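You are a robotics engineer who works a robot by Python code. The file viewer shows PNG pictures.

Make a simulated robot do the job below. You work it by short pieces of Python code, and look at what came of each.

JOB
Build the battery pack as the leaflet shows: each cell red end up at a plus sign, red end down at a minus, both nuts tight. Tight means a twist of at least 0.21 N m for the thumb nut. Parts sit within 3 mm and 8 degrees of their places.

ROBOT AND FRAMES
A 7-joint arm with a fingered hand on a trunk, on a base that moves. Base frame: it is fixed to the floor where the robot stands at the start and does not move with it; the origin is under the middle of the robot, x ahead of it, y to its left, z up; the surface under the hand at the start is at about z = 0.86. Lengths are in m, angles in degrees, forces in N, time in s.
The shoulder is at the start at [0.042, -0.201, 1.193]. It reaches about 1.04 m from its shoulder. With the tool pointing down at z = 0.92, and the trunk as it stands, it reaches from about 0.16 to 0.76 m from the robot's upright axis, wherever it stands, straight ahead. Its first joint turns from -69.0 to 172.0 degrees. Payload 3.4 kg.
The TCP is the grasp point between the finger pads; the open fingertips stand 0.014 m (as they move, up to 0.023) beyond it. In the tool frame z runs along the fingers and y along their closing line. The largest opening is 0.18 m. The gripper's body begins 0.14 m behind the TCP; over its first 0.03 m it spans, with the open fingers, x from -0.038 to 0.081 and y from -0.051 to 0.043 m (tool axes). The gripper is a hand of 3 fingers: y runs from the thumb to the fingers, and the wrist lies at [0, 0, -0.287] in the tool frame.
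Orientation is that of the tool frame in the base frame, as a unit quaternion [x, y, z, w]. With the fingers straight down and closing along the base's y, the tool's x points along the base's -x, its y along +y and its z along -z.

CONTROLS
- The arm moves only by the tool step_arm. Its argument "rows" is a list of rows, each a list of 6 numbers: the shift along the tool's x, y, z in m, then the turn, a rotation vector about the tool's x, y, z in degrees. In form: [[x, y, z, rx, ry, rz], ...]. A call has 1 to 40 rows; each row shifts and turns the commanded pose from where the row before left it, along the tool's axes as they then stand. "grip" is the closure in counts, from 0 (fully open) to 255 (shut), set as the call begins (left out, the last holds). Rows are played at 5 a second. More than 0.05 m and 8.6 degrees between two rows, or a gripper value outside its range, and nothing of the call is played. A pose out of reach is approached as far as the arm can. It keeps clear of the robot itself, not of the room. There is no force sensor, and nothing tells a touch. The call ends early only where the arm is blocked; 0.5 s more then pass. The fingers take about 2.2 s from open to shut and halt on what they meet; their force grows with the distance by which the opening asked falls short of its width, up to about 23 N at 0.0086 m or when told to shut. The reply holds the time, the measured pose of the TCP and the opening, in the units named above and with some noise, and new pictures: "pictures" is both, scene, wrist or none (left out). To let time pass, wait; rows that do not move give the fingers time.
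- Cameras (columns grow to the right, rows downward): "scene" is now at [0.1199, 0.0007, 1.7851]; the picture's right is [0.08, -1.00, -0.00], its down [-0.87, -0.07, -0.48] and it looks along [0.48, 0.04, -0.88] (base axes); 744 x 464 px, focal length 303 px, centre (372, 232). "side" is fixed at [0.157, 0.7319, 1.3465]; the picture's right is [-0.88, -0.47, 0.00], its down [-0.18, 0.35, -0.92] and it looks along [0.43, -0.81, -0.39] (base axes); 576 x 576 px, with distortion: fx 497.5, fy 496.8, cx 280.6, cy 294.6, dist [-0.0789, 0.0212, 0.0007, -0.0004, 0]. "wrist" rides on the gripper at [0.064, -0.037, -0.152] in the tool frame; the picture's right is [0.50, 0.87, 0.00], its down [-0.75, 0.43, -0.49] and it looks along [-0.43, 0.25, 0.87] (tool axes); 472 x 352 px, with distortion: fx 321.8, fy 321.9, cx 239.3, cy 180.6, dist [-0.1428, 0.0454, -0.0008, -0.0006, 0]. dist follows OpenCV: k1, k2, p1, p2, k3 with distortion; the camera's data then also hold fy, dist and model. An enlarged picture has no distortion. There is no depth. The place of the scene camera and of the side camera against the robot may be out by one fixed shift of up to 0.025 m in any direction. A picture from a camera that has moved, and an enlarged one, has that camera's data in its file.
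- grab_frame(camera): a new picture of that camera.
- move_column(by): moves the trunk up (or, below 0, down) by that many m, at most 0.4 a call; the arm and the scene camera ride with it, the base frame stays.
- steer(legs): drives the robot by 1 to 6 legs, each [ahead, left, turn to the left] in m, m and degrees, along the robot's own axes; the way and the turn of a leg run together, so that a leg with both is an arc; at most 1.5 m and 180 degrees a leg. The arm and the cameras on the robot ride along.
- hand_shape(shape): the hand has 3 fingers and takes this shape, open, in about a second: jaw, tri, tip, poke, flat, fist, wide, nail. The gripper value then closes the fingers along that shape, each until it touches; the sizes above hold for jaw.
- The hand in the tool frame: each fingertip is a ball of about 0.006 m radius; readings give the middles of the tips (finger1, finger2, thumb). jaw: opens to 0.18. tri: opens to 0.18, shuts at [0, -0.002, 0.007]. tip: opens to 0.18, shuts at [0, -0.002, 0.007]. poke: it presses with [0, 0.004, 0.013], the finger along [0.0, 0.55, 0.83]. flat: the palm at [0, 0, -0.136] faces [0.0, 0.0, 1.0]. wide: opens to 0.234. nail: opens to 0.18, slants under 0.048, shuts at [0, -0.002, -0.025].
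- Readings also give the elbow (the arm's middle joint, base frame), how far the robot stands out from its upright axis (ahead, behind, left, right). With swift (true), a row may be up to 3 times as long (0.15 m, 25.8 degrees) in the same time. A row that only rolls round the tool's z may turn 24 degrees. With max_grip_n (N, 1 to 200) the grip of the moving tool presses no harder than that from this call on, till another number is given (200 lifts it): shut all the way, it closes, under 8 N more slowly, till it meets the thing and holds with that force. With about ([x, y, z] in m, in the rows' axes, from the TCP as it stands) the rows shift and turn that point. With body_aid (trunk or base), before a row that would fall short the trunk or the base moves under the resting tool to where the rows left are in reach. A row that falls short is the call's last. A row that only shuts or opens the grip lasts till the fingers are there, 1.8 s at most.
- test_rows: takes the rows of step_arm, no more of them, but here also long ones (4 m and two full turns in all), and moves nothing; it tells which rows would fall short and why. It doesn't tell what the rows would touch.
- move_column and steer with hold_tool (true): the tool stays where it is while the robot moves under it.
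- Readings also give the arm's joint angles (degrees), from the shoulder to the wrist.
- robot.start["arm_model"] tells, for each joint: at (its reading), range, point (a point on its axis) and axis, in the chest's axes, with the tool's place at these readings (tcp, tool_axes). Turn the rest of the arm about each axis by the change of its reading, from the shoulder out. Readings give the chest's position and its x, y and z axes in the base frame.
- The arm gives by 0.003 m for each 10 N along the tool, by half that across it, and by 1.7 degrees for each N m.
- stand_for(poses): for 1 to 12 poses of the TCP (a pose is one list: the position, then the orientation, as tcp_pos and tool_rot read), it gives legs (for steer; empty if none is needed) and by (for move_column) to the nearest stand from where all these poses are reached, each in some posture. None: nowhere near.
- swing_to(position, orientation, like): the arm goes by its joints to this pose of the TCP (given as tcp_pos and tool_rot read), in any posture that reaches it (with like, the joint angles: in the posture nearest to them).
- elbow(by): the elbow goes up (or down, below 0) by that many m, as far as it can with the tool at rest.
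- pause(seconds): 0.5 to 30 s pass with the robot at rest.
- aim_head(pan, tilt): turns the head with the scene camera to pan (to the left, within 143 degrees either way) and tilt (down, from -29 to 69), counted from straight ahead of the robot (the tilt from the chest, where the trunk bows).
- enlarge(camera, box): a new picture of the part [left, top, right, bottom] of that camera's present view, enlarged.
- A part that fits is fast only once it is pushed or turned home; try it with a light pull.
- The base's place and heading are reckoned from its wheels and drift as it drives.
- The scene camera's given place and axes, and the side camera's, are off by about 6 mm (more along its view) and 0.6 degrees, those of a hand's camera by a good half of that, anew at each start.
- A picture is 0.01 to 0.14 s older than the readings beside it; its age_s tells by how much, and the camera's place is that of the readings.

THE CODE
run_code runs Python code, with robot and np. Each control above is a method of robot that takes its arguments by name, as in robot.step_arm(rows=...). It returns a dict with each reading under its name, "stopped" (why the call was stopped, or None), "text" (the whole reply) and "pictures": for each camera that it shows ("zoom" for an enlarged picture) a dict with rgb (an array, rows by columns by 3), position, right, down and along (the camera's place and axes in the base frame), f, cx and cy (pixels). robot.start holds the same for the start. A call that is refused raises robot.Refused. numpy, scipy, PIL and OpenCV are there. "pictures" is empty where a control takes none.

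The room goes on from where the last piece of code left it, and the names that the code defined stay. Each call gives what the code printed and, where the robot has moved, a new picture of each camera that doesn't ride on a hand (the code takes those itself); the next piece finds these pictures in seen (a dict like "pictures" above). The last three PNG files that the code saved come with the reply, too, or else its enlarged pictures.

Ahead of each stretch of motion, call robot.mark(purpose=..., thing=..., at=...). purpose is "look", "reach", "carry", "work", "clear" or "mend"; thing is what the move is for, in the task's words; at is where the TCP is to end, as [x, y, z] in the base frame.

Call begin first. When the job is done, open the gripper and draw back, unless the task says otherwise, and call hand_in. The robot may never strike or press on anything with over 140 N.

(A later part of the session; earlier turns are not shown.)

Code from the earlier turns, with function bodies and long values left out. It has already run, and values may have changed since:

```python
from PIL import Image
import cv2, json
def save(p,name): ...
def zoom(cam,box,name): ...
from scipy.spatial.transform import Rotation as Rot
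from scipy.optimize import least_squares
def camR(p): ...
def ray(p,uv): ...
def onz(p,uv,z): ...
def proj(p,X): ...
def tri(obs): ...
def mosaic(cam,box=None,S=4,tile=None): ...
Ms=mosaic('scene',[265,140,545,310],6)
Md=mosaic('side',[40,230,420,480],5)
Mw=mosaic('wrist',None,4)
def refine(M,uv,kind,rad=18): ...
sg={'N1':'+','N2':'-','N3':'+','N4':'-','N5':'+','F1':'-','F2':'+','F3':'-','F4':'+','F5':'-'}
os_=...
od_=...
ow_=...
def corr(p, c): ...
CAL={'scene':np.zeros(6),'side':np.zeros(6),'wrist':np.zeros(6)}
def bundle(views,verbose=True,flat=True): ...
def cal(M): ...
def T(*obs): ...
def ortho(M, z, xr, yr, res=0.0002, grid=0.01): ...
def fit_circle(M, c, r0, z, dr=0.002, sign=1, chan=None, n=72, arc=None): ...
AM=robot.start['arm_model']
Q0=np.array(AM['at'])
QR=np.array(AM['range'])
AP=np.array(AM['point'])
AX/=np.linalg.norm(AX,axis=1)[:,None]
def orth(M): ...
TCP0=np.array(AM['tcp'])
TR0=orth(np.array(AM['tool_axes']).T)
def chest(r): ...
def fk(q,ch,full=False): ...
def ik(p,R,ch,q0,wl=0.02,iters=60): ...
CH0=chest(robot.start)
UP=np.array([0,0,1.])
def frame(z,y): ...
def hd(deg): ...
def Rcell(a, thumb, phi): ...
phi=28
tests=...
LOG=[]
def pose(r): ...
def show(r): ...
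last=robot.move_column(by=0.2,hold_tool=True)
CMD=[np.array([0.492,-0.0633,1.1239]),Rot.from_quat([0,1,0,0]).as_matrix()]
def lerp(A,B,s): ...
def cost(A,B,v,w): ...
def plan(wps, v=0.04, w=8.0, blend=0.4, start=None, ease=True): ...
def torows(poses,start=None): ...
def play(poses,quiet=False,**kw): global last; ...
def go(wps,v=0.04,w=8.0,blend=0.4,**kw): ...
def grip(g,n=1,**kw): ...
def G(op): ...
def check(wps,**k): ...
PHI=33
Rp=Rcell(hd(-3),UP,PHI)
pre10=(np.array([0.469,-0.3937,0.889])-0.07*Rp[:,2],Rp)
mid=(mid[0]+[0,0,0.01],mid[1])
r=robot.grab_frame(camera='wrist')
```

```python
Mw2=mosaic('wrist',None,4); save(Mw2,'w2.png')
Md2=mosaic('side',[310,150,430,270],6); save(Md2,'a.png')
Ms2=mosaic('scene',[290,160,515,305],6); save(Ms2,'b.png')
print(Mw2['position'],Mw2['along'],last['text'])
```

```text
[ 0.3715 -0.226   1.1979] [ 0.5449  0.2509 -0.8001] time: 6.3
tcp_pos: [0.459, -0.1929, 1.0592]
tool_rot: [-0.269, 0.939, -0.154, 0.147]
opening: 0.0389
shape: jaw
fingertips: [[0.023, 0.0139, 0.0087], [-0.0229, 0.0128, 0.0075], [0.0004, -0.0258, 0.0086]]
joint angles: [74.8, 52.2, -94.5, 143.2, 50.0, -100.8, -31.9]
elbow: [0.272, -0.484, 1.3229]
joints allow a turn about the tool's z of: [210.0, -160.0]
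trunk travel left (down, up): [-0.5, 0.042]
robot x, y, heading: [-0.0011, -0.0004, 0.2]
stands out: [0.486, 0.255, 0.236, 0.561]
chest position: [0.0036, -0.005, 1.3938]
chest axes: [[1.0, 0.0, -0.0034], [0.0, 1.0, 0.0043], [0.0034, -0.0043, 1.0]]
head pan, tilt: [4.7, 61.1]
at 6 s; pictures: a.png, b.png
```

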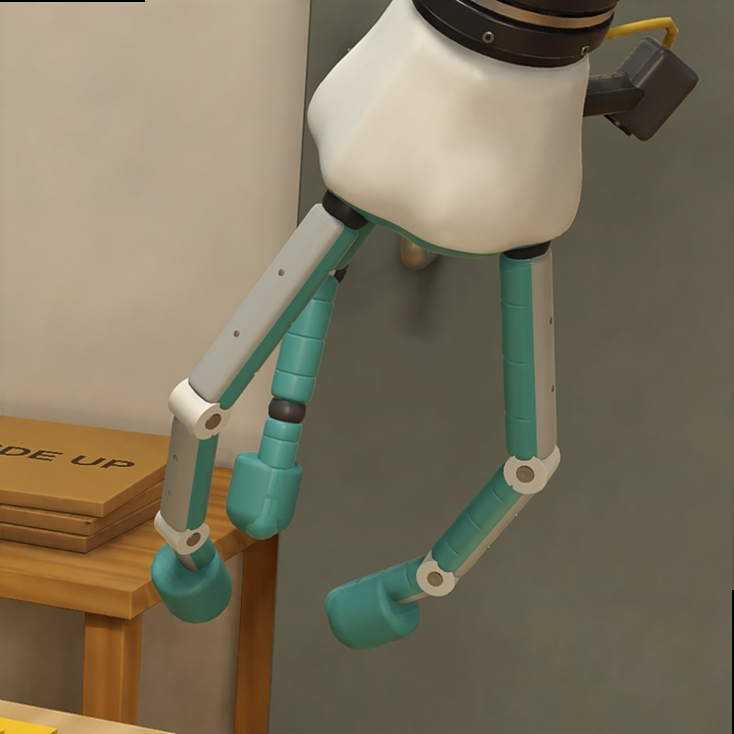

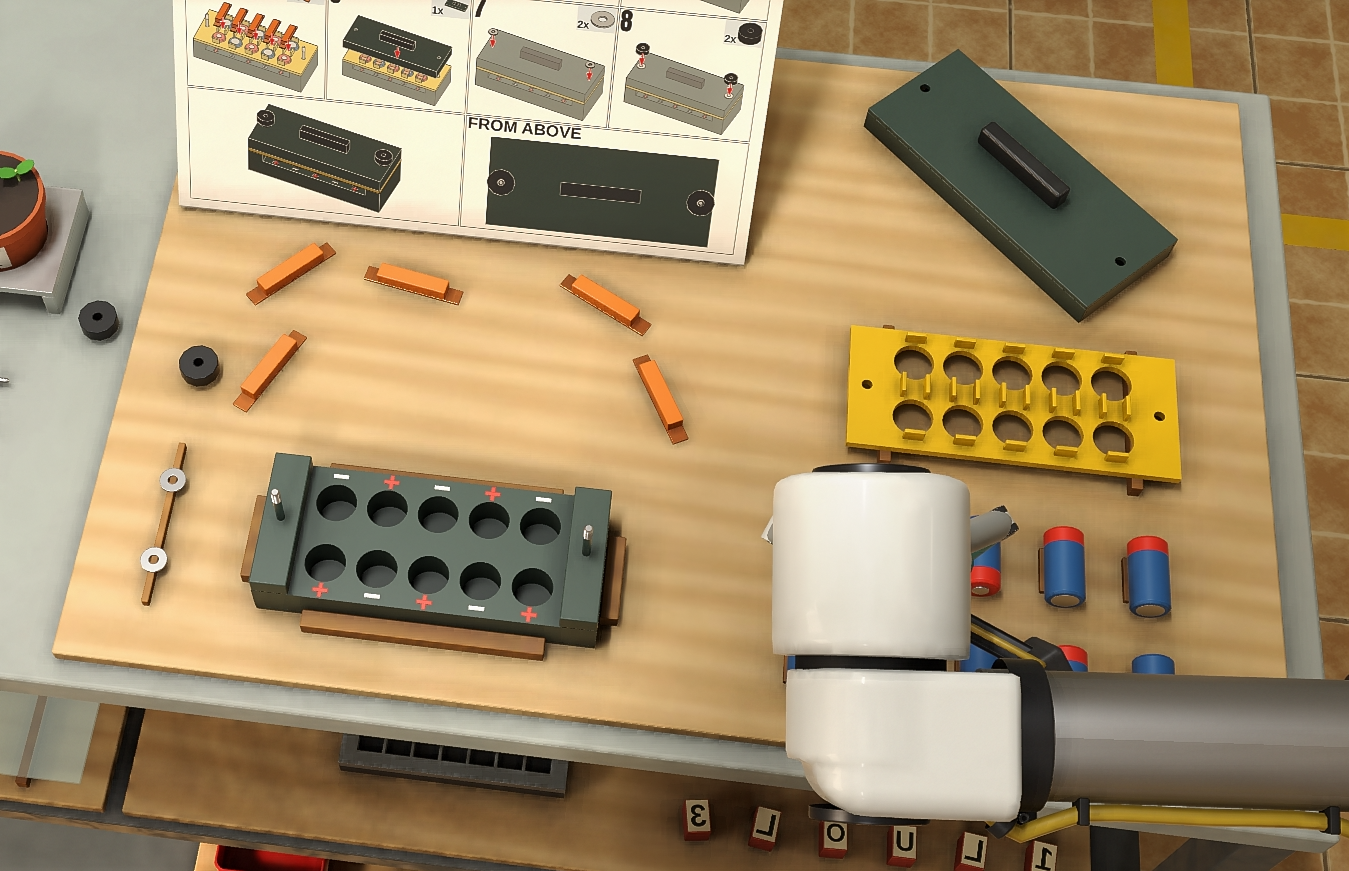

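View /workdir/runs/start0/w2.png

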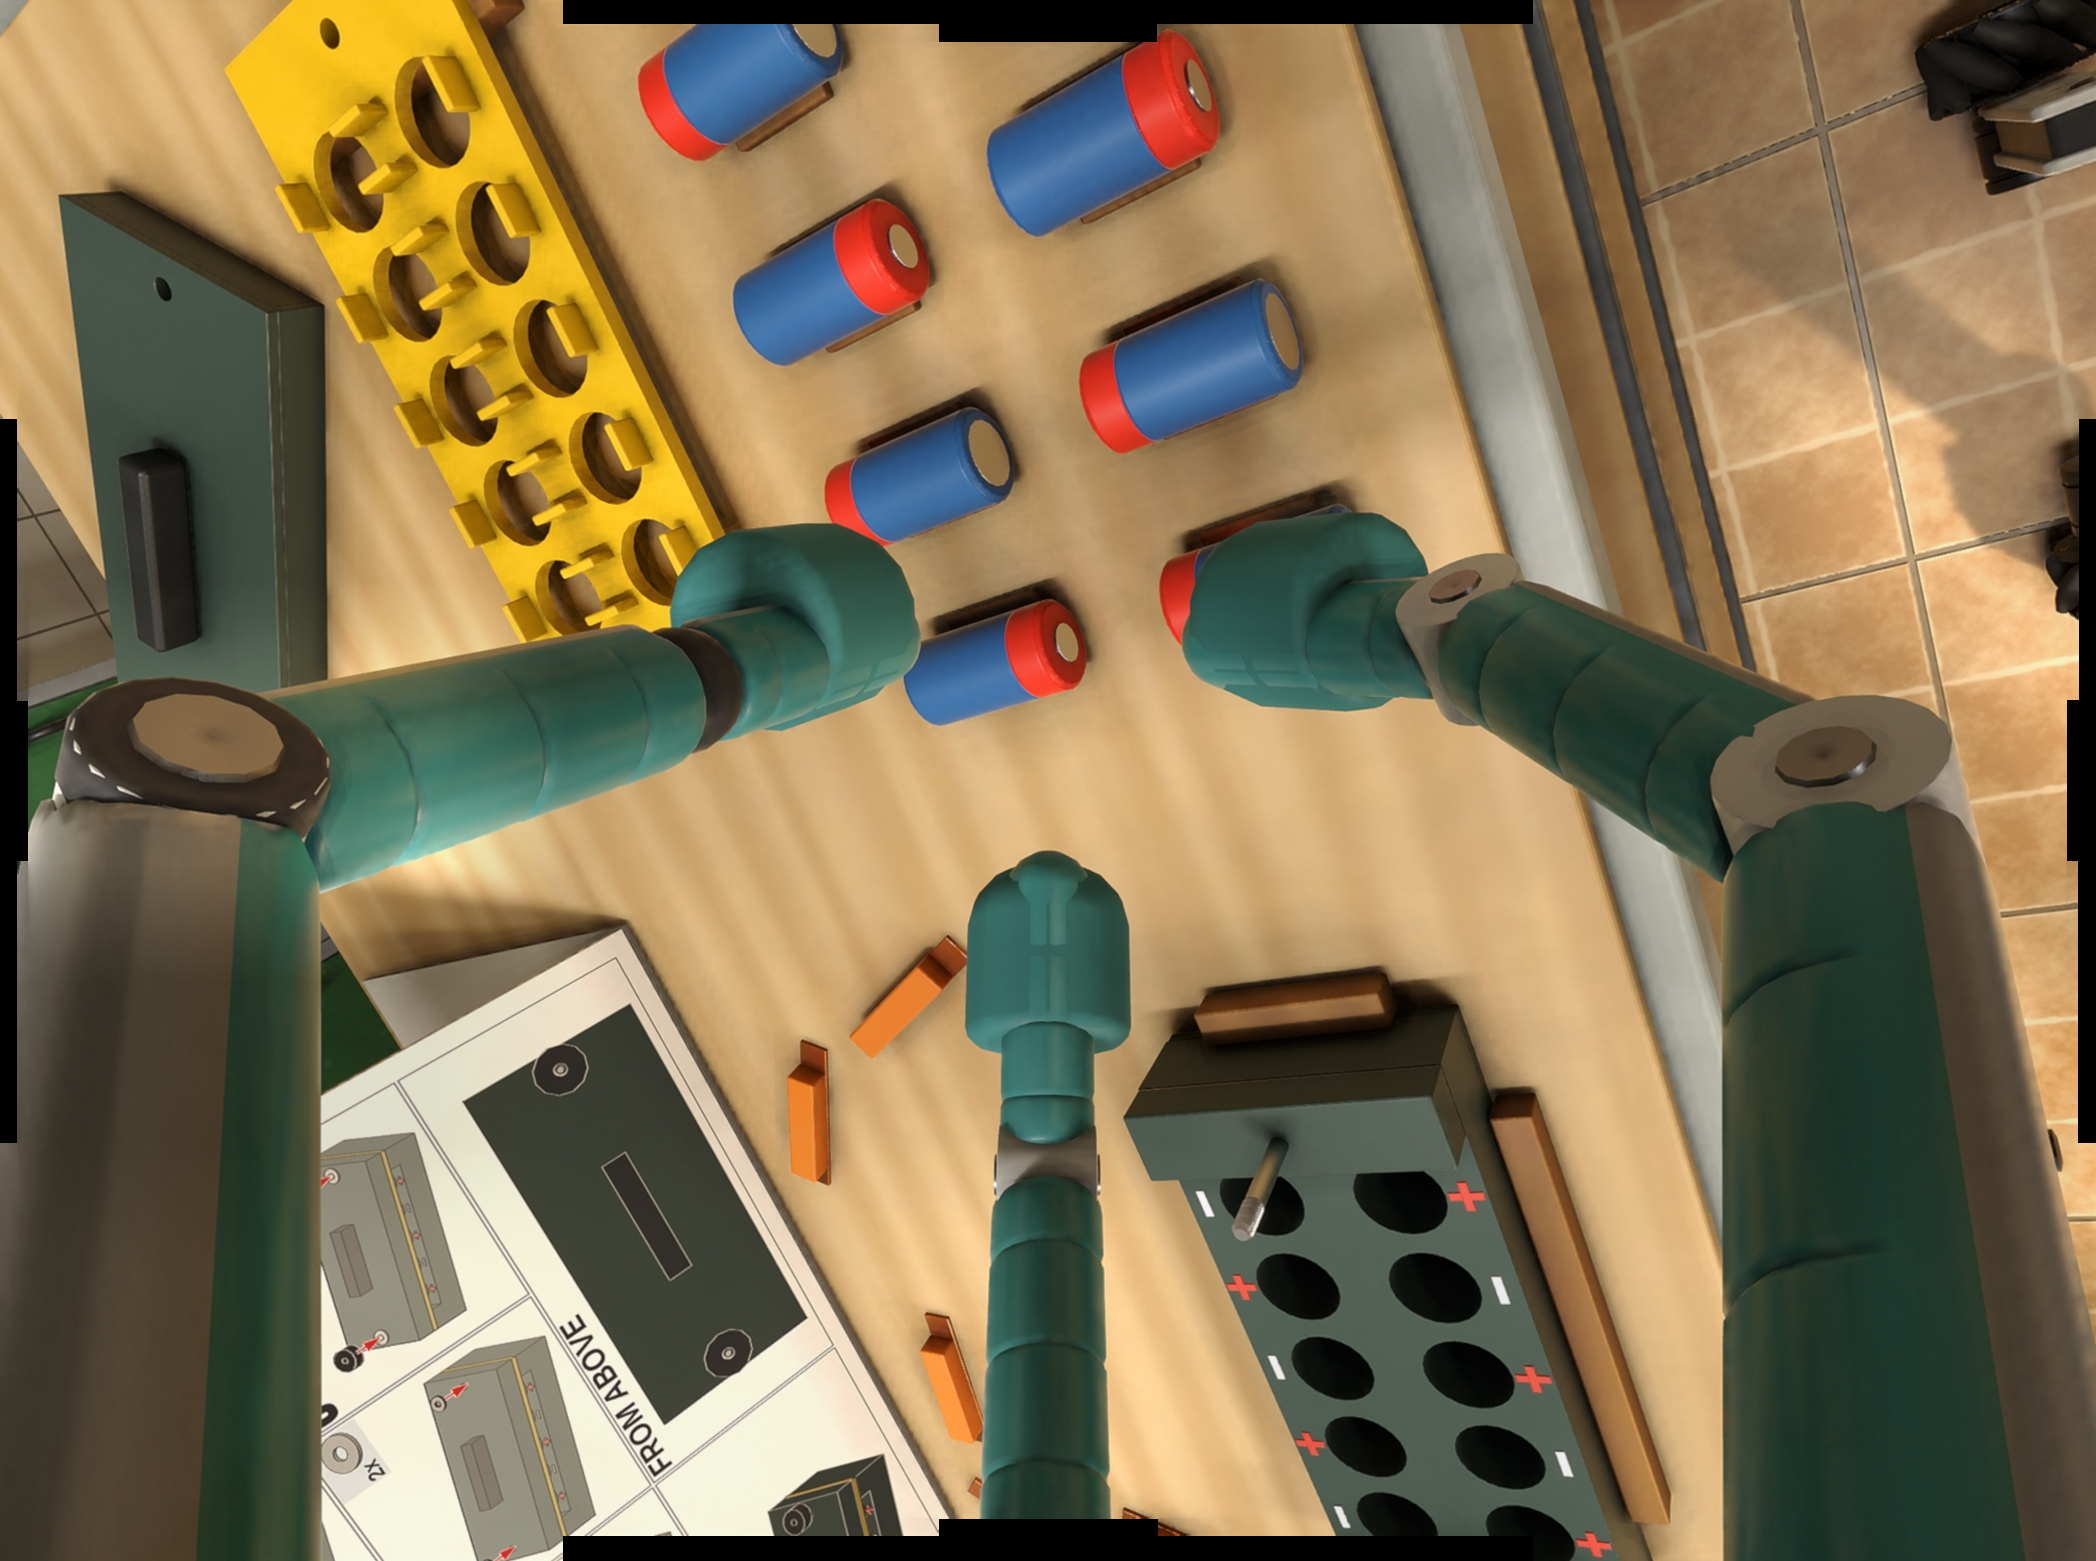

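```python
ow2=dict(N5=(1466,1196),N4=(1501,1290),N3=(1533,1379),N2=(1565,1464),F5=(1205,1204),F4=(1241,1287),F3=(1276,1367),F2=(1310,1443))
os2=dict(N1=(319,590),N2=(372,596),N3=(424,602),N4=(476,608),N5=(528,615),F1=(341,476),F2=(391,482),F3=(442,488),F4=(492,494),F5=(543,499))
for M,o,rad in [(Ms2,os2,10),(Mw2,ow2,19)]:
    for k in o:
        q=refine(M,o[k],sg[k],rad)
        if np.hypot(q[0]-o[k][0],q[1]-o[k][1])<2: o[k]=q
        else: print('kept',k,q,o[k])
ow2.update(T1=(1067,642),T3=(904,245),T8=(1200,87),LN2=(560,1069),LN1=(728,1353),YH2=(329,33),LH2=(163,289))
os2.update(W1=(153,559.5),W2=(172.5,480),NA=(198,362),NB=(97,317),LN1=(501,182),LN2=(700,203),YH1=(866,384),YH2=(1159,416),LH1=(925,88),LH2=(1120,261),BL=(53,653),BFR=(1238,103))
od_.update(YH2=(1340,198),LH2=(1125,166))
views=[(Ms,os_),(Md,od_),(Mw,ow_),(Ms2,os2),(Mw2,ow2)]
C,PT,V=bundle(views); CAL.update(C); print(V[:,:3]*1000,np.degrees(V[:,3:]))
p,R=pose(last); cD2=cal(Md2); cW2=corr(Mw2,CAL['wrist']+V[4])
for nm,a,b in [('thumb knee',None,None)][:0]: pass
# finger on the right of the wrist picture (finger 1): knee and distal joint caps; side view shows their other caps
for nm,uv in [('f1 knee',(525,473)),('f1 distal',(434,579)),('f1 base',(527,250))]:
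    o=R.T@(cD2['position']-p); d=R.T@ray(cD2,uv); n=np.array([-0.5,0.866,0]); t=(0.007*np.sign(o@n)*(nm!='f1 base')-o@n)/(d@n); X=o+t*d; print(nm,X,'r',X@[0.866,0.5,0])
for nm,uv in [('f1 knee',(1825,755)),('f1 distal',(1455,585))]:
    o=R.T@(cW2['position']-p); d=R.T@ray(cW2,uv); n=np.array([-0.5,0.866,0]); t=(0.0075*np.sign(o@n)-o@n)/(d@n); X=o+t*d; print(nm,X,'r',X@[0.866,0.5,0])
im=Mw2['rgb'].copy(); im2=Md2['rgb'].copy()
for t in last['fingertips']:
    X=p+R@np.array(t)
    for I,M in [(im,cW2),(im2,cD2)]:
        q=proj(M,X)[0]; d=np.dot(X-M['position'],camR(M)[:,2]); cv2.circle(I,(int(q[0]),int(q[1])),int(0.006*M['f']/d),(255,0,0),1)
Image.fromarray(im[450:1150,600:1550]).save('a.png'); Image.fromarray(im2[350:,100:600]).resize((1000,768)).save('b.png')
```

```text
cost 16.591363668192372 276 shift [-0.0116 -0.0055  0.0015]
scene [ 4.1083 10.1987 -5.9833] [-0.2117  0.2242  0.2484] sd [2.9199 2.4755 4.7014] [0.1227 0.1253 0.1499]
side [14.2252 -1.8389 -0.3586] [-0.0358 -0.1104  0.1371] sd [3.6235 3.4394 4.205 ] [0.0573 0.1574 0.0816]
wrist [ 1.6916 -4.1019  1.819 ] [0.0675 0.3625 0.0107] sd [1.2437 1.2133 3.7606] [0.0871 0.0957 0.1407]
BFR [ 0.978  -0.5089  0.8727] [3.0808 2.5364 3.4567] [0.4, 0.7, 0.4]
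BL [0.4623 0.3161 0.8721] [2.3017 2.8479 3.4258] [1.5, 1.1, 0.6]
BR [ 0.4216 -0.4784  0.8727] [2.3545 2.3402 3.4574] [0.6, 0.8]
F1 [0.5895 0.1391 0.9046] [2.0248 2.3297 3.3324] [0.0, 0.0, 0.0]
F2 [0.5877 0.1051 0.9045] [1.995  2.2422 3.333 ] [0.1, 0.0, 0.0, 0.1, 0.1]
F3 [0.586  0.0713 0.9046] [1.9713 2.1629 3.3326] [0.0, 0.1, 0.0, 0.1, 0.0]
F4 [0.5842 0.0374 0.9045] [1.9517 2.0895 3.3323] [0.1, 0.2, 0.1, 0.1, 0.1]
F5 [0.5825 0.0035 0.9045] [1.9364 2.0229 3.332 ] [0.1, 0.1, 0.2, 0.1, 0.1]
LH2 [ 0.8083 -0.3968  0.8954] [2.4764 2.0254 3.4145] [0.3, 0.6, 0.3]
LN1 [0.8279 0.05   0.9182] [2.2044 2.2384 3.3466] [0.6, 0.3, 0.4, 0.6, 0.4]
LN2 [ 0.8203 -0.0941  0.9182] [2.1817 2.0035 3.3493] [0.1, 0.4, 0.4, 0.4]
N1 [0.5068 0.1434 0.9046] [2.0564 2.348  3.3328] [0.1, 0.1, 0.2, 0.1]
N2 [0.505  0.1096 0.9046] [2.0309 2.2636 3.3317] [0.0, 0.2, 0.1, 0.1, 0.1]
N3 [0.5033 0.0757 0.9045] [2.0077 2.1832 3.3314] [0.1, 0.1, 0.1, 0.1, 0.1]
N4 [0.5015 0.0418 0.9046] [1.9885 2.1087 3.3312] [0.0, 0.1, 0.0, 0.1, 0.1]
N5 [0.4997 0.0078 0.9045] [1.9734 2.0406 3.3311] [0.1, 0.2, 0.1, 0.1, 0.1]
NA [0.6784 0.251  0.8906] [2.1764 2.6588 3.3793] [0.3, 0.0, 0.2, 0.3]
NB [0.7174 0.3319 0.8789] [2.3045 2.914  3.4066] [0.1, 0.3, 0.1, 0.5]
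SR [ 0.5395 -0.0262  0.9548] [1.9473 1.9728 3.2857] [0.3, 0.2]
T1 [ 0.5517 -0.1759  0.887 ] [1.9573 1.8181 3.3854] [0.6, 0.9, 0.4, 0.5]
T10 [ 0.4561 -0.391   0.8863] [2.2102 2.0936 3.4201] [0.3, 0.7]
T3 [ 0.5462 -0.2857  0.8862] [2.0261 1.8332 3.3964] [1.0, 0.6, 1.3, 0.6]
T8 [ 0.4613 -0.2807  0.8867] [2.0588 1.861  3.403 ] [0.9, 0.3, 0.3]
W1 [0.529  0.259  0.8838] [2.1727 2.6731 3.3858] [0.1, 0.4, 0.5, 0.5]
W2 [0.5889 0.2558 0.8835] [2.1543 2.6586 3.3872] [0.3, 0.3, 0.3, 0.4]
YH1 [ 0.6942 -0.2144  0.8917] [2.0648 1.8783 3.4125] [0.3, 0.4, 0.6]
YH2 [ 0.6844 -0.4138  0.8916] [2.3249 2.0052 3.4183] [0.3, 0.6, 0.1]
[[ 0.0014  0.0144 -0.0396]
 [ 0.     -0.      0.    ]
 [ 0.1198  0.0112 -0.0426]
 [-0.0038 -0.0125  0.0411]
 [-0.0828 -0.083   0.0527]] [[-0.0088  0.001  -0.0089]
 [-0.     -0.      0.    ]
 [-0.0333  0.0076  0.0288]
 [ 0.0051  0.0029  0.0132]
 [ 0.0375  0.0105 -0.0281]]
f1 knee [ 0.0507  0.0373 -0.0718] r 0.0625303099310452
f1 distal [ 0.0405  0.0315 -0.022 ] r 0.050789330438987826
f1 base [ 0.0295  0.017  -0.1365] r 0.03407840618124554
f1 knee [ 0.0576  0.0246 -0.0735] r 0.06218760010351623
f1 distal [ 0.0476  0.0188 -0.0258] r 0.050624154257652446
at 6 s; pictures: a.png, b.png
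```

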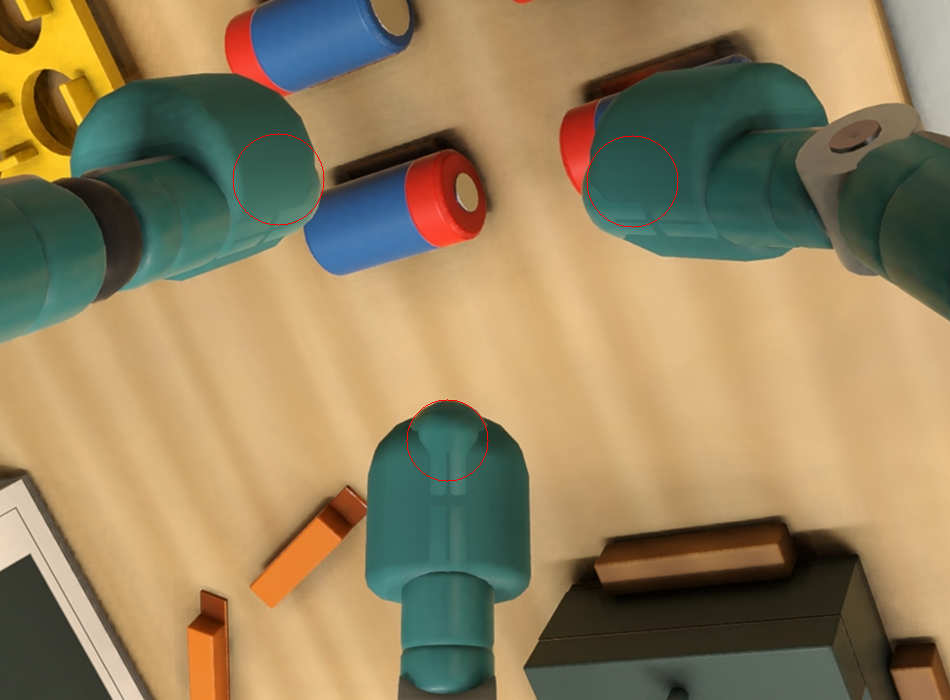

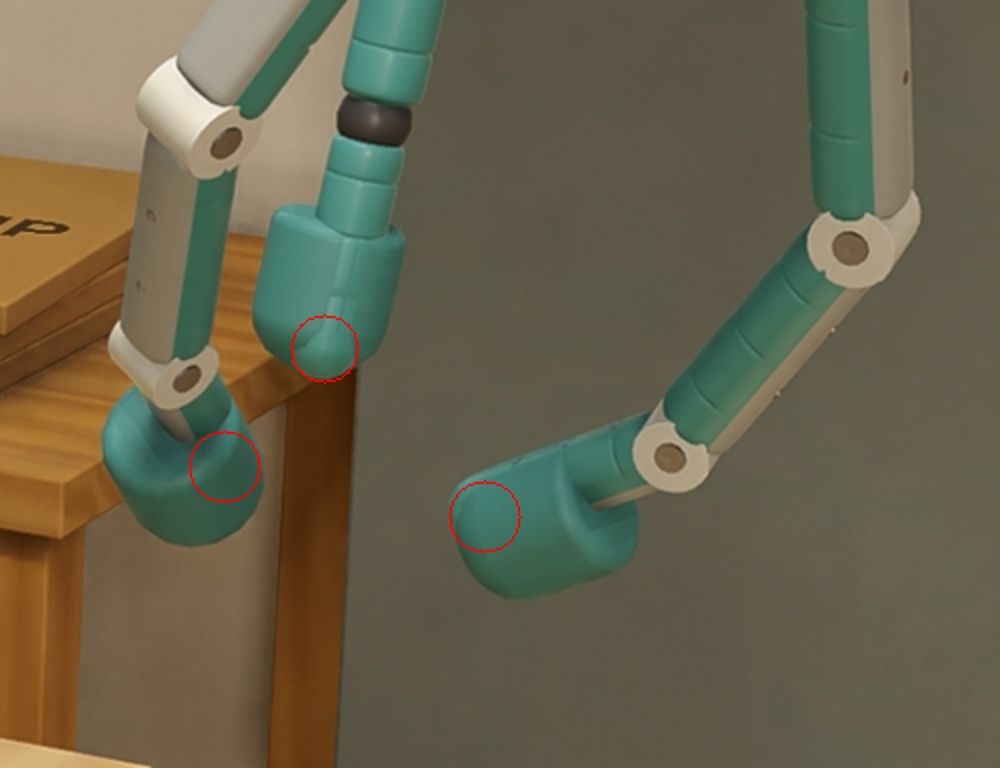

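```python
cS,cD,cW=corr(Ms,CAL['scene']+V[0]),cal(Md),corr(Mw,CAL['wrist']+V[2]); cS2=corr(Ms2,CAL['scene']+V[3])
RC=0.013; LC=0.050
def maps(M):
    if '_b' not in M:
        im=cv2.GaussianBlur(M['rgb'].astype(np.float32),(0,0),0.7); R_,G_,B_=im[...,0],im[...,1],im[...,2]; s=R_+G_+B_+30
        M['_im']=im
        M['_b']=((B_-G_)/s>0.045)&((B_-R_)/s>0.12)
        M['_r']=((R_-G_)/s>0.27)&((G_-B_)/s<0.10)
        M['_t']=((G_-R_)/s>0.10)&((B_-G_)/s<0.03)
    return M
def samp(I,uv):
    uv=uv.astype(np.float32); return cv2.remap(I.astype(np.float32) if I.dtype!=np.float32 else I,uv[...,0],uv[...,1],cv2.INTER_LINEAR)
def perp(a):
    u=np.cross(a,[0.3,0.5,0.81]);u/=np.linalg.norm(u);return u,np.cross(a,u)
def cell_samples(M,c,a,band=0.0105):
    # c: centre, a: unit axis towards the RED end. Returns 3D points, outward 3D directions, kind
    o=M['position']; out=[]
    v=o-c; vp=v-a*(v@a); d=np.linalg.norm(vp); e1=vp/d; e2=np.cross(a,e1); ca=min(RC/d,0.999); sa=np.sqrt(1-ca*ca)
    for sgn in (1,-1):
        n=e1*ca+sgn*e2*sa
        for s in np.linspace(-0.0215,0.0215,30): out.append((c+a*s+RC*n,n,'r' if s>LC/2-band else 'b'))
    for t in np.linspace(-1,1,21)*np.arccos(ca)*0.8:
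        n=e1*np.cos(t)+e2*np.sin(t); out.append((c+a*(LC/2-band)+RC*n,a,'band'))
    for sgn in (1,-1):
        if (o-(c+sgn*a*LC/2))@(sgn*a)<-0.01:
            for t in np.linspace(-1,1,21)*np.arccos(ca)*0.8:
                n=e1*np.cos(t)+e2*np.sin(t); out.append((c+sgn*a*(LC/2-0.0005)+(RC-0.0005)*n,sgn*a,'er' if sgn>0 else 'eb'))
    return out
def cell_edges(M,c,a,win,band):
    maps(M); S=cell_samples(M,c,a,band); X=np.array([s[0] for s in S]); N=np.array([s[1] for s in S])
    q=proj(M,X); dq=proj(M,X+N*0.001)-q
    # image normal of the curve
    tg=np.array([a if s[2] in('r','b') else np.cross(a,s[0]-c) for s in S]); tg/=np.linalg.norm(tg,axis=1)[:,None]
    tq=proj(M,X+tg*0.001)-q; nq=np.stack([tq[:,1],-tq[:,0]],1); nq/=np.linalg.norm(nq,axis=1)[:,None]; nq*=np.sign((nq*dq).sum(1))[:,None]
    ppm=M['f']/np.linalg.norm(c-M['position']); k=max(4,int(win*ppm)); ts=np.arange(-k-4,k+4.01,0.5)
    uv=q[:,None,:]+ts[None,:,None]*nq[:,None,:]
    B=samp(M['_b'],uv);Rr=samp(M['_r'],uv);Tt=samp(M['_t'],uv);I=samp(M['_im'],uv)
    H,W=M['_b'].shape; E=[]
    for i,s in enumerate(S):
        if uv[i,:,0].min()<1 or uv[i,:,1].min()<1 or uv[i,:,0].max()>W-2 or uv[i,:,1].max()>H-2: continue
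        ins=B[i] if s[2] in('b','band','eb') else Rr[i]
        outs=Rr[i] if s[2]=='band' else 1-np.maximum(B[i],Rr[i])
        sc=np.array([ins[j-8:j].mean()+outs[j:j+8].mean() for j in range(8,len(ts)-8)])-0.0005*np.abs(ts[8:-8])
        j=sc.argmax()+8
        if sc.max()<1.55: continue
        if Tt[i,j+2:j+8].mean()>0.5 and M.get('noteal',True) and I[i,j+2:j+8,1].mean()>0: tealflag=True
        else: tealflag=False
        g=np.linalg.norm(np.gradient(I[i],axis=0),axis=1); lo=max(j-5,0); jj=lo+g[lo:j+6].argmax(); sl=slice(max(jj-3,0),jj+4); ww=g[sl]**2
        E.append((i,q[i]+nq[i]*(ww*ts[sl]).sum()/ww.sum(),nq[i],0.3 if tealflag else 1.0,s[2]))
    return E,ppm
def fit_cell(Ms_,c,a,wins=(0.005,0.003,0.0012,0.0008),band=0.0105,prior=0.01,prior_a=0.3,verbose=False):
    c=np.array(c,float); a=np.array(a,float); a/=np.linalg.norm(a); c0,a0=c.copy(),a.copy()
    for win in wins:
        Es=[cell_edges(M,c,a,win,band) for M in Ms_]; u,v=perp(a)
        def un(x):
            aa=a+u*x[3]+v*x[4]; return c+x[:3],aa/np.linalg.norm(aa)
        def res(x,split=False):
            cc,aa=un(x); r=[]
            for M,(E,ppm) in zip(Ms_,Es):
                if not E: r.append(np.zeros(0)); continue
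                S=cell_samples(M,cc,aa,band); ii=[min(e[0],len(S)-1) for e in E]; q=proj(M,np.array([S[i][0] for i in ii]))
                r.append(((q-np.array([e[1] for e in E]))*np.array([e[2] for e in E])).sum(1)/max(0.6,ppm*0.00015)*np.array([e[3] for e in E]))
            if split: return r
            return np.concatenate(r+[(cc-c0)/prior,(aa-a0)/prior_a])
        s=least_squares(res,np.zeros(5),loss='cauchy',f_scale=max(1,win/0.001),x_scale=[1e-3]*3+[0.03]*2); rr=res(s.x,True); c,a=un(s.x)
    if verbose:
        for M,(E,ppm),r in zip(Ms_,Es,rr):
            kinds=np.array([e[4] for e in E]); print('  ',M['cam'],{k:(int((kinds==k).sum()),round(float(np.median(r[kinds==k])),2),round(float(np.median(np.abs(r[kinds==k]))),2)) for k in sorted(set(kinds))})
    return c,a
def draw_cell(M,c,a,pad=0.045,size=520,extra=None):
    q=proj(M,c)[0]; h=pad*M['f']/np.linalg.norm(c-M['position']); s=size/(2*h)
    A=np.array([[s,0,size/2-s*q[0]],[0,s,size/2-s*q[1]]]); im=cv2.warpAffine(M['rgb'],A,(size,size),flags=cv2.INTER_CUBIC)
    P=[x[0] for x in cell_samples(M,c,a)]
    for uv in proj(M,np.array(P)): cv2.circle(im,tuple(int(round(t)) for t in A@[uv[0],uv[1],1]),1,(255,255,0),-1)
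    if extra is not None:
        for uv in proj(M,np.array(extra)): cv2.circle(im,tuple(int(round(t)) for t in A@[uv[0],uv[1],1]),1,(0,255,0),-1)
    return im
redn={1:1,2:0,3:1,4:0,5:0,6:0,7:0,8:1,9:0,10:1}
ex,ey=hd(-3),hd(87); CELL={}
for k in range(1,11):
    c=PT['T1']+ex*0.026-ey*0.055*((k-1)%5)-ex*0.085*(k>5); a=-ex if redn[k] else ex
    c,a=fit_cell([cS,cD,cW,cW2],c,a,verbose=k in(1,10,7)); CELL[k]=(c,a); print(k,c,a)
Image.fromarray(np.hstack([draw_cell(M,*CELL[8]) for M in (cS,cD,cW2)])).save('a.png')
```

```text
scene {np.str_('b'): (41, 0.33, 0.85), np.str_('band'): (10, 0.48, 0.48), np.str_('eb'): (21, 0.28, 0.31), np.str_('r'): (10, -1.01, 1.01)}
   side {np.str_('b'): (21, -0.98, 1.55), np.str_('band'): (5, 2.91, 2.91), np.str_('eb'): (15, 0.0, 0.28), np.str_('r'): (10, 0.43, 4.3)}
   wrist {np.str_('b'): (44, 1.49, 1.49), np.str_('band'): (8, 1.27, 1.27), np.str_('eb'): (21, 1.16, 1.16), np.str_('r'): (10, -0.51, 1.34)}
   wrist {np.str_('b'): (21, -0.03, 0.69), np.str_('band'): (4, 0.29, 0.29), np.str_('eb'): (14, -0.79, 0.96), np.str_('r'): (10, 0.64, 0.94)}
1 [ 0.5764 -0.1774  0.887 ] [-0.9964  0.0474  0.0703]
2 [ 0.5722 -0.2322  0.8868] [ 0.9984 -0.0552 -0.0131]
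3 [ 0.5711 -0.287   0.8864] [-0.9953  0.0735  0.0629]
4 [ 0.5663 -0.3415  0.8883] [ 0.992  -0.0704 -0.1048]
5 [ 0.564  -0.3967  0.8864] [ 0.9984 -0.0559 -0.0033]
6 [ 0.4905 -0.1729  0.8869] [ 0.9989 -0.0473 -0.007 ]
   scene {np.str_('b'): (50, 0.33, 0.34), np.str_('band'): (9, 0.98, 0.98), np.str_('er'): (21, 0.08, 0.24), np.str_('r'): (6, 0.83, 0.83)}
   side {np.str_('b'): (20, 0.01, 0.36), np.str_('band'): (5, 0.77, 0.77), np.str_('er'): (21, -0.83, 0.94), np.str_('r'): (5, -0.61, 0.68)}
   wrist {np.str_('b'): (26, 2.58, 2.58), np.str_('band'): (7, 3.4, 3.4), np.str_('er'): (21, -0.68, 1.2), np.str_('r'): (10, 0.98, 0.98)}
   wrist {np.str_('b'): (25, 0.09, 0.13), np.str_('band'): (4, 2.09, 2.09), np.str_('er'): (21, 0.02, 0.77), np.str_('r'): (8, 0.52, 0.52)}
7 [ 0.4876 -0.2277  0.8869] [ 0.9985 -0.0501 -0.0212]
8 [ 0.4861 -0.2826  0.8868] [-0.9937  0.0748  0.0831]
9 [ 0.482  -0.3374  0.8868] [ 0.9981 -0.059  -0.0201]
   scene {np.str_('b'): (43, 0.91, 0.91), np.str_('band'): (5, 3.4, 3.4), np.str_('eb'): (21, 0.42, 0.42), np.str_('r'): (10, 0.21, 0.22)}
   side {np.str_('b'): (25, -0.25, 0.31), np.str_('band'): (6, 4.17, 4.17), np.str_('eb'): (16, -0.27, 0.44), np.str_('r'): (10, 0.99, 0.99)}
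   wrist {}
   wrist {}
10 [ 0.4805 -0.3924  0.8864] [-0.9973  0.0709  0.0182]
at 6 s; pictures: a.png
```

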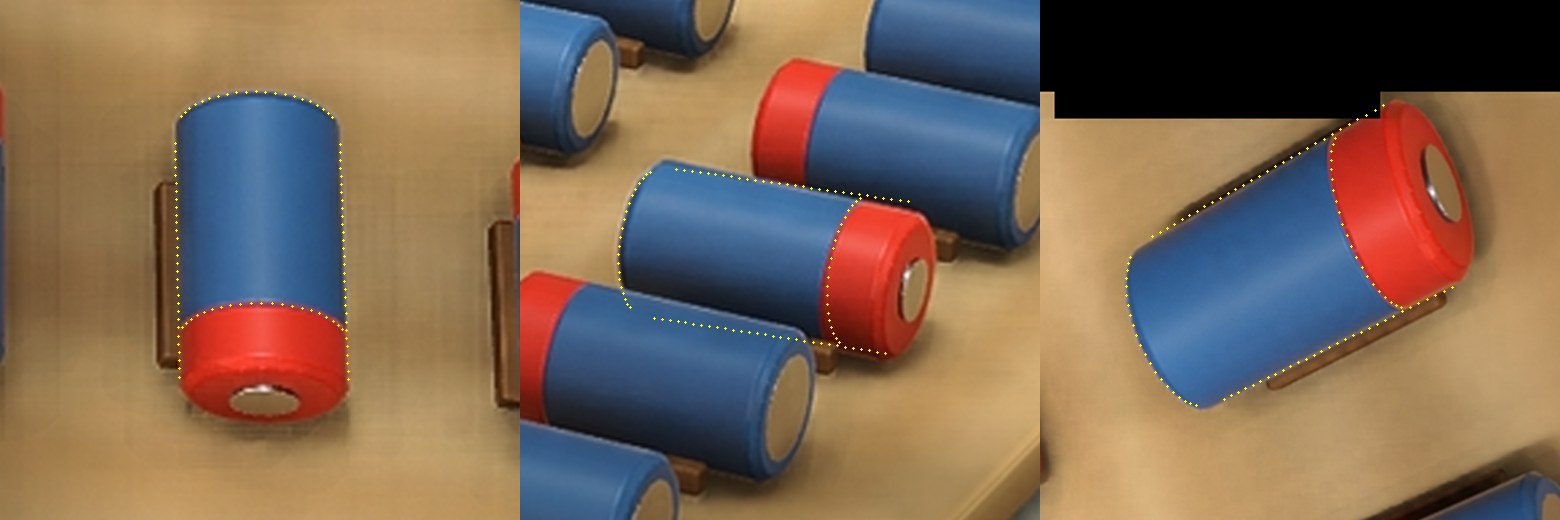

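```python
SH=dict(RC=0.013,LC=0.050,band=0.011,rho=0.002,dr=0.0001)
def cell_samples(M,c,a,band=None):
    RC,LC,band,rho,dr=[SH[k] for k in('RC','LC','band','rho','dr')]
    o=M['position']; out=[]
    v=o-c; vp=v-a*(v@a); d=np.linalg.norm(vp); e1=vp/d; e2=np.cross(a,e1); ca=min(RC/d,0.999); sa=np.sqrt(1-ca*ca)
    for sgn in (1,-1):
        n=e1*ca+sgn*e2*sa
        for s in np.linspace(-0.0215,0.012,24): out.append((c+a*s+RC*n,n,'b'))
        for s in np.linspace(0.0155,0.0215,5): out.append((c+a*s+(RC+dr)*n,n,'r'))
    ts=np.linspace(-1,1,21)*np.arccos(ca)*0.8
    for t in ts:
        n=e1*np.cos(t)+e2*np.sin(t); out.append((c+a*(LC/2-band)+(RC+dr)*n,a,'band'))
    sgn=-1 if v@a>0 else 1
    for t in ts:
        n=e1*np.cos(t)+e2*np.sin(t); x=c+sgn*a*(LC/2-rho)+(RC-rho)*n; w=o-x; w/=np.linalg.norm(w)
        m=sgn*a*(w@n)-n*(w@(sgn*a)); m/=np.linalg.norm(m)
        if m@(sgn*a)<0: m=-m
        out.append((x+(rho+dr*(sgn>0))*m,sgn*a,'er' if sgn>0 else 'eb'))
    return out
VW=[cS,cD,cW,cW2]
cs={k:CELL[k][0].copy() for k in CELL}
for k in cs: cs[k][2]=0.8867
hdg=-3.0
for win in (0.002,0.001,0.0007):
    Es={(k,j):cell_edges(M,cs[k],-hd(hdg) if redn[k] else hd(hdg),win,None) for k in cs for j,M in enumerate(VW)}
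    def res(x):
        SH.update(RC=x[0],LC=0.05,band=x[1],rho=x[2],dr=x[3]); r=[]
        for k in cs:
            c=np.array([x[5+2*k-1],x[5+2*k],x[5]]); a=hd(x[4]*100)*(-1 if redn[k] else 1)
            for j,M in enumerate(VW):
                E,ppm=Es[k,j]
                if not E: continue
                S=cell_samples(M,c,a); q=proj(M,np.array([S[e[0]][0] for e in E]))
                r.append(((q-np.array([e[1] for e in E]))*np.array([e[2] for e in E])).sum(1)/max(0.6,ppm*0.00015)*np.array([e[3] for e in E]))
        return np.concatenate(r)
    x0=np.concatenate([[SH['RC'],SH['band'],SH['rho'],SH['dr'],hdg/100,cs[1][2]],np.concatenate([cs[k][:2] for k in cs])])
    s=least_squares(res,x0,loss='cauchy',x_scale=1e-3,max_nfev=8); x=s.x; res(x); hdg=x[4]*100
    for k in cs: cs[k]=np.array([x[5+2*k-1],x[5+2*k],x[5]])
    print(SH,hdg,x[5],np.median(np.abs(s.fun)))
for k in cs:
    a=hd(hdg)*(-1 if redn[k] else 1); print(k,cs[k],*fit_cell(VW,cs[k],a,wins=(0.001,0.0007)))
Image.fromarray(np.hstack([draw_cell(M,cs[8],-hd(hdg)) for M in (cS,cD,cW2)])).save('a.png')
```

```text
{'RC': np.float64(0.012729840786842549), 'LC': 0.05, 'band': np.float64(0.011300516721106123), 'rho': np.float64(0.003058792682042365), 'dr': np.float64(8.81235470261456e-05)} -2.9753292288672175 0.8870834731387578 0.45648410690214786
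{'RC': np.float64(0.012733484219637445), 'LC': 0.05, 'band': np.float64(0.011501525685152472), 'rho': np.float64(0.0035245869867848944), 'dr': np.float64(7.830480361800989e-05)} -2.917749716905472 0.8871098001617544 0.37709516026708406
{'RC': np.float64(0.01273146081341263), 'LC': 0.05, 'band': np.float64(0.011494585006013722), 'rho': np.float64(0.0035263176201059837), 'dr': np.float64(7.722323114892304e-05)} -2.9025627842975874 0.8871126962132815 0.36710997327635453
1 [ 0.577  -0.1772  0.8871] [ 0.5769 -0.1773  0.8872] [-0.9989  0.0472  0.0015]
2 [ 0.573  -0.232   0.8871] [ 0.573  -0.232   0.8873] [ 0.9985 -0.0538 -0.0118]
3 [ 0.5713 -0.2869  0.8871] [ 0.5713 -0.2869  0.8871] [-0.9986  0.0526 -0.0004]
4 [ 0.5674 -0.3417  0.8871] [ 0.5675 -0.3418  0.887 ] [ 0.9989 -0.0467 -0.0078]
5 [ 0.5645 -0.3965  0.8871] [ 0.5647 -0.3967  0.8868] [ 0.9987 -0.0504 -0.0006]
6 [ 0.4912 -0.1728  0.8871] [ 0.4911 -0.1728  0.8873] [ 0.9986 -0.0532 -0.0025]
7 [ 0.4883 -0.2275  0.8871] [ 0.4882 -0.2275  0.8874] [ 0.9985 -0.0544 -0.0093]
8 [ 0.4866 -0.2825  0.8871] [ 0.4866 -0.2826  0.887 ] [-0.9987  0.0506  0.0034]
9 [ 0.4827 -0.3374  0.8871] [ 0.4828 -0.3375  0.8868] [ 0.9986 -0.052  -0.0038]
10 [ 0.4809 -0.3922  0.8871] [ 0.4811 -0.3924  0.8867] [-0.9985  0.0548  0.0014]
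at 6 s; pictures: a.png
```

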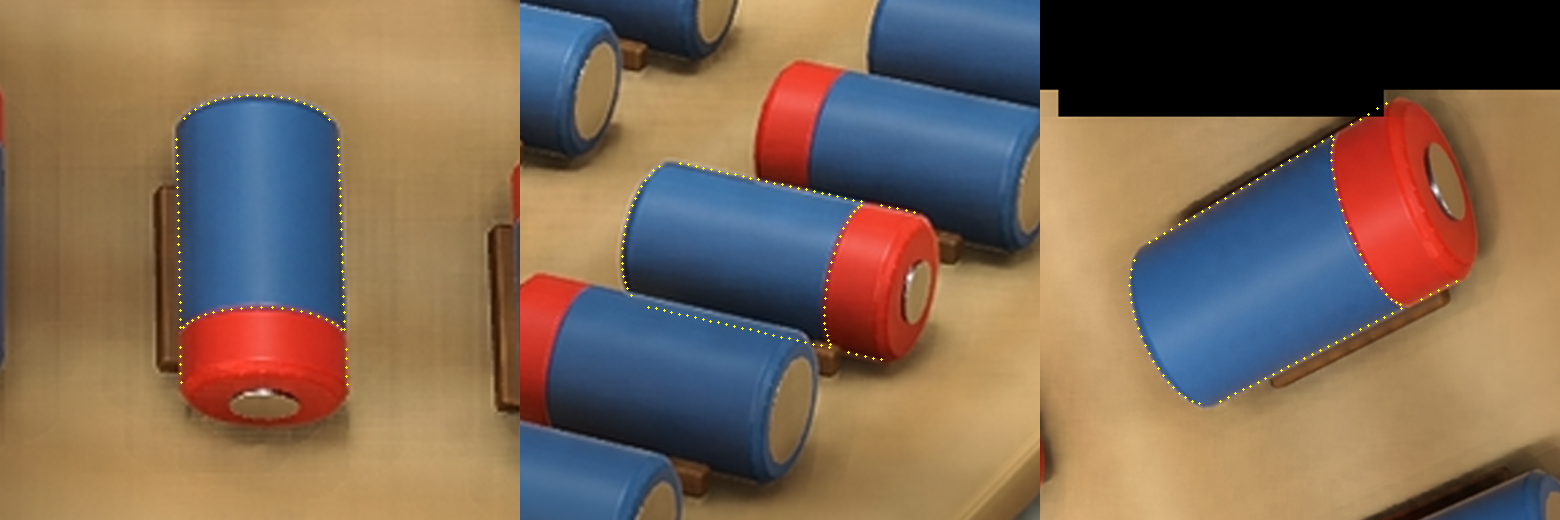

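```python
AX_C=hd(-2.95)
def grasp_pose(c,a,phi,sf=0.008,h=0.0025):
    # a: from the held end to the free end
    R=Rcell(a,UP,phi); F=c-a*0.0245+a*sf-UP*h
    rf=np.sqrt(0.019**2-h**2)/0.866
    return F-R@np.array([0,0.5*rf,0.008]),R
def simq(poses,q=None):
    q=np.array(last['joint angles'] if q is None else q); ch=chest(last); out=[]
    for p,R in poses:
        q,e,m=ik(p,R,ch,q,wl=0.003,iters=14); out.append(np.concatenate([q,[e*1000]]))
    return np.array(out)
g10=grasp_pose(cs[10],AX_C,35); pre=(g10[0]-0.045*g10[1][:,2],g10[1]); print(g10[0])
m2=lerp(tuple(CMD),pre,0.5); m2=(m2[0]+[0.015,-0.02,0.0],m2[1])
ps=plan([m2,pre]); print(np.round(simq(ps)))
robot.mark(purpose='reach',thing='first cell (red end up)',at=g10[0].tolist())
play(ps)
Mw3=mosaic('wrist',[90,40,380,290],4); save(Mw3,'a.png')
Md3=mosaic('side',[320,220,416,316],6); save(Md3,'b.png')
```

```text
[ 0.4641 -0.3913  0.8981]
[[  73.   55.  -98.  143.   44.  -98.  -36.    0.]
 [  71.   61. -103.  144.   32.  -94.  -44.    2.]
 [  68.   66. -107.  144.   20.  -88.  -50.    0.]
 [  64.   72. -111.  142.    8.  -80.  -56.    0.]
 [  60.   77. -113.  139.   -3.  -72.  -59.    0.]
 [  56.   80. -115.  135.  -15.  -64.  -59.    0.]
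 [  53.   83. -117.  129.  -28.  -57.  -57.    0.]
 [  50.   85. -117.  122.  -41.  -50.  -52.    0.]
 [  48.   86. -117.  119.  -48.  -48.  -48.    0.]]
t 9.1 rows 9 tcp [ 0.4274 -0.3878  0.9253] err mm [0.1 1.6 1.4] deg [-0.1   0.13  0.16] open 0.0389 q [17.1, 86.1, -84.7, 120.3, -46.7, -47.7, -52.0]
at 9 s; pictures: scene, side, a.png, b.png
```

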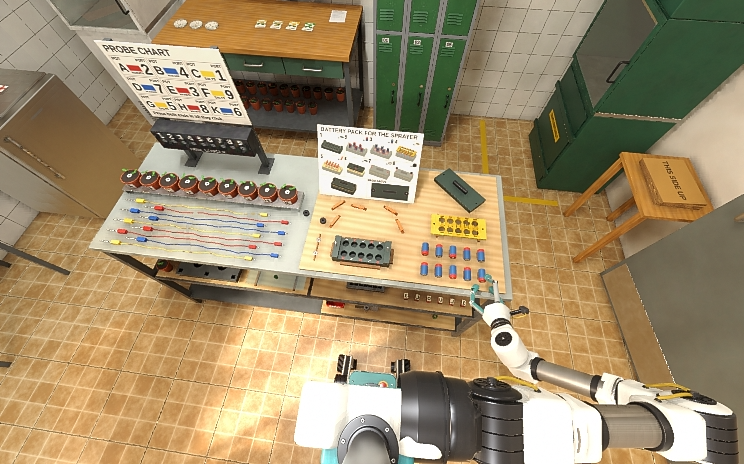

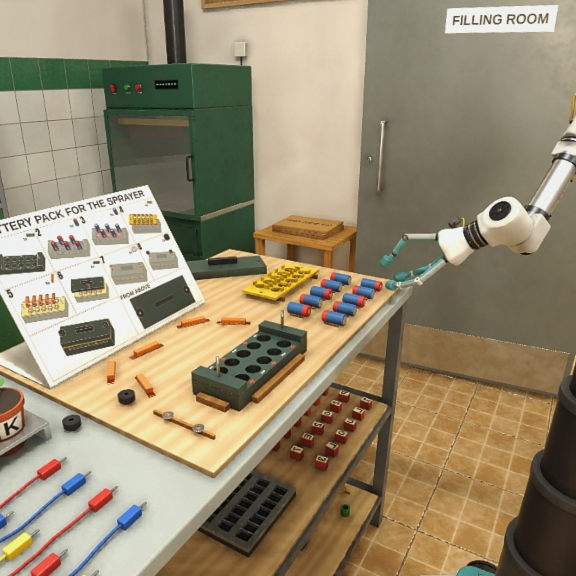

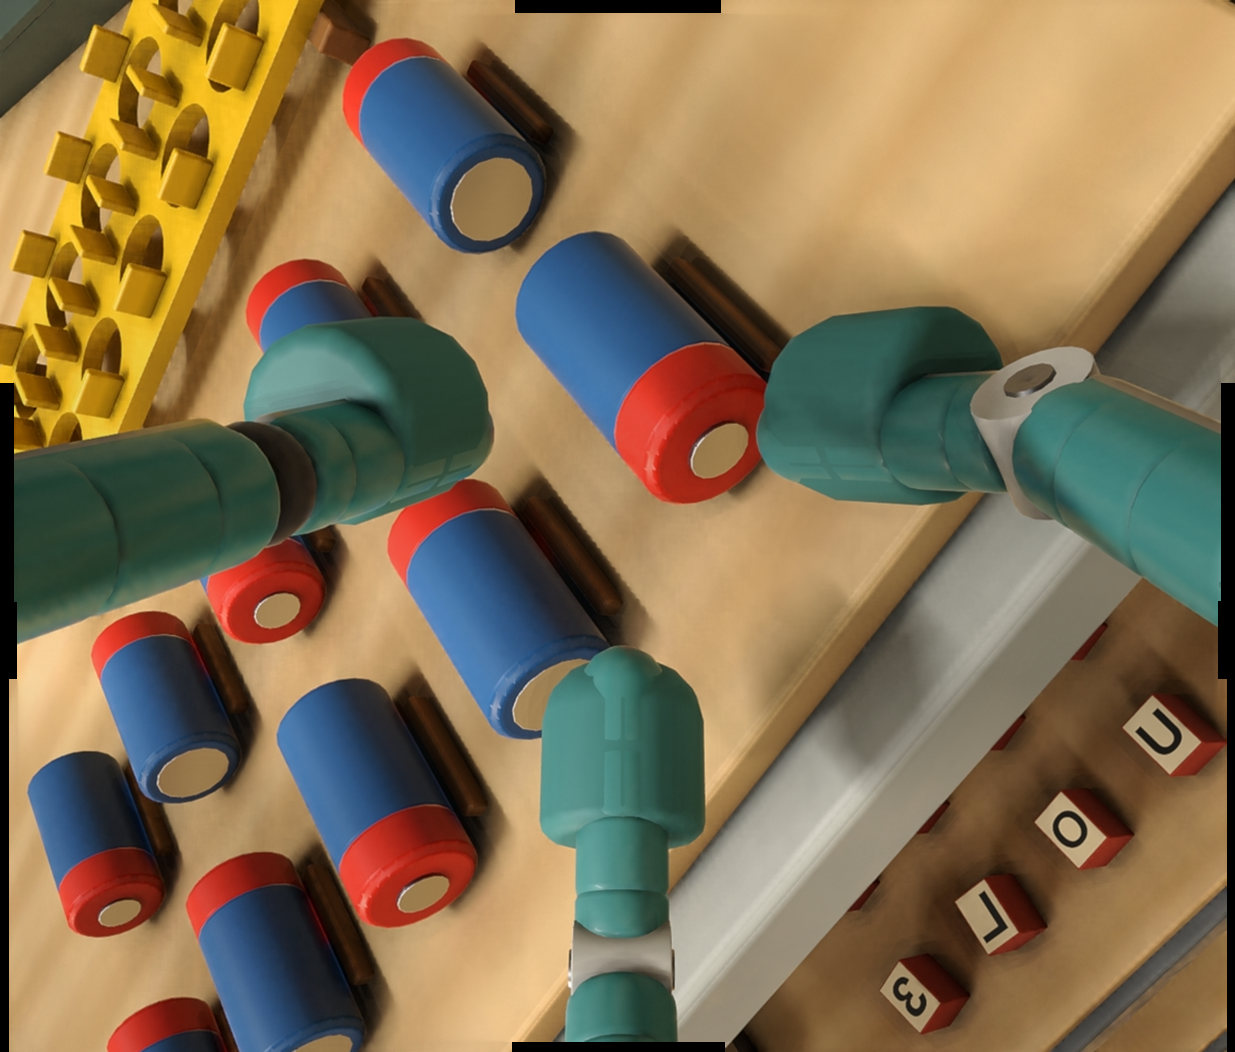

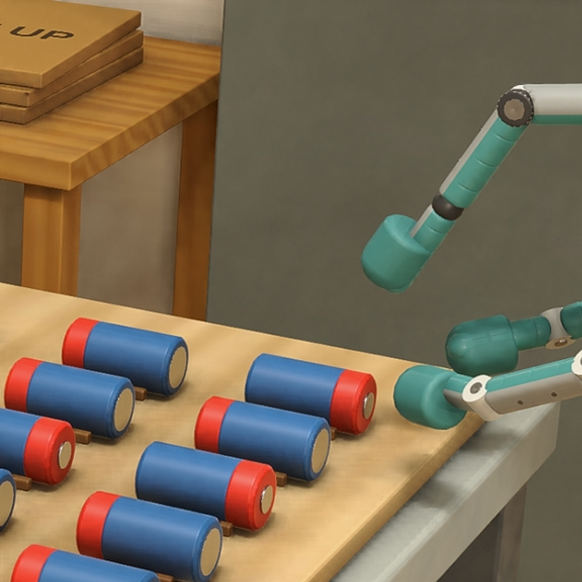

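```python
cW3=cal(Mw3)
ow3=dict(T10=(719,450),T8=(423,893),T3=(278,609),T1=(120,912))
for k,uv in ow3.items(): print(k,proj(cW3,PT[k])[0],uv,onz(cW3,uv,PT[k][2])-PT[k])
for k in (10,9,8,5):
    a=AX_C*(-1 if redn[k] else 1); c,aa=fit_cell([cW3],cs[k],a,prior_a=0.003); print(k,(c-cs[k])*1000,aa)
views.append((Mw3,ow3))
C,PT2,V=bundle(views,verbose=False); print(C,V[:,:3]*1000,np.degrees(V[:,3:]))
for k in ('T10','T1','N3','W1','LH2'): print(k,(PT2[k]-PT[k])*1000)
print(last['fingertips'])
```

```text
T10 [711.6693 453.9687] (719, 450) [-0.0009 -0.0014  0.    ]
T8 [416.04   899.1367] (423, 893) [-0.0007 -0.0026  0.    ]
T3 [273.8246 613.2384] (278, 609) [-0.0008 -0.0019  0.    ]
T1 [114.7786 915.4735] (120, 912) [-0.0015 -0.003   0.    ]
10 [ 28.608    8.636  -23.7952] [-0.9987  0.0515  0.0003]
9 [ 48.9249  30.1624 -39.7184] [ 0.9983 -0.0581 -0.0006]
8 [-4.0778 -4.9546  2.3374] [-0.9991  0.0377  0.0215]
5 [ 46.6691   8.9091 -26.3274] [ 0.9984 -0.0566 -0.001 ]
{'scene': array([ 0.0047,  0.0106, -0.0061, -0.0031,  0.0037,  0.0039]), 'side': array([ 0.0146, -0.0016, -0.0004, -0.0006, -0.0027,  0.0025]), 'wrist': array([ 0.001 , -0.0044,  0.0021,  0.0008,  0.0063, -0.0003])} [[ 0.01    0.0084 -0.0111]
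 [ 0.     -0.      0.    ]
 [ 0.1375  0.1103 -0.035 ]
 [-0.0115 -0.0062  0.0125]
 [-0.0553 -0.2534  0.0735]
 [-0.0573  0.0571 -0.0264]] [[-0.0064  0.0001 -0.0075]
 [-0.     -0.      0.    ]
 [-0.0451  0.0093  0.026 ]
 [ 0.0033  0.0036  0.0114]
 [ 0.0647  0.0204 -0.0332]
 [-0.0136 -0.0115  0.0056]]
T10 [ 0.6144 -0.5876 -0.6784]
T1 [ 0.7453 -0.5176 -0.7217]
N3 [ 0.5315 -0.3418 -0.5714]
W1 [ 0.4741 -0.1865 -0.5877]
LH2 [ 1.1647 -0.6303 -0.5306]
[[0.023, 0.0139, 0.0087], [-0.0229, 0.0128, 0.0075], [0.0004, -0.0258, 0.0086]]
at 9 s; pictures: none, as the robot has not moved
```

```python
cW3=corr(Mw3,C['wrist']); maps(cW3)
im=cW3['rgb'].copy(); im[cW3['_b']]=im[cW3['_b']]*0.5+np.array([0,0,120]); im[cW3['_r']]=im[cW3['_r']]*0.5+np.array([120,0,120])
for k in (10,9,8,5):
    a=AX_C*(-1 if redn[k] else 1)
    E,ppm=cell_edges(cW3,cs[k],a,0.003,None)
    for uv in proj(cW3,np.array([s[0] for s in cell_samples(cW3,cs[k],a)])): cv2.circle(im,(int(uv[0]),int(uv[1])),1,(255,255,0),-1)
    for e in E: cv2.circle(im,(int(e[1][0]),int(e[1][1])),2,(0,255,0),-1)
Image.fromarray(im[:950,200:900]).save('a.png')
```

```text
at 9 s; pictures: a.png
```

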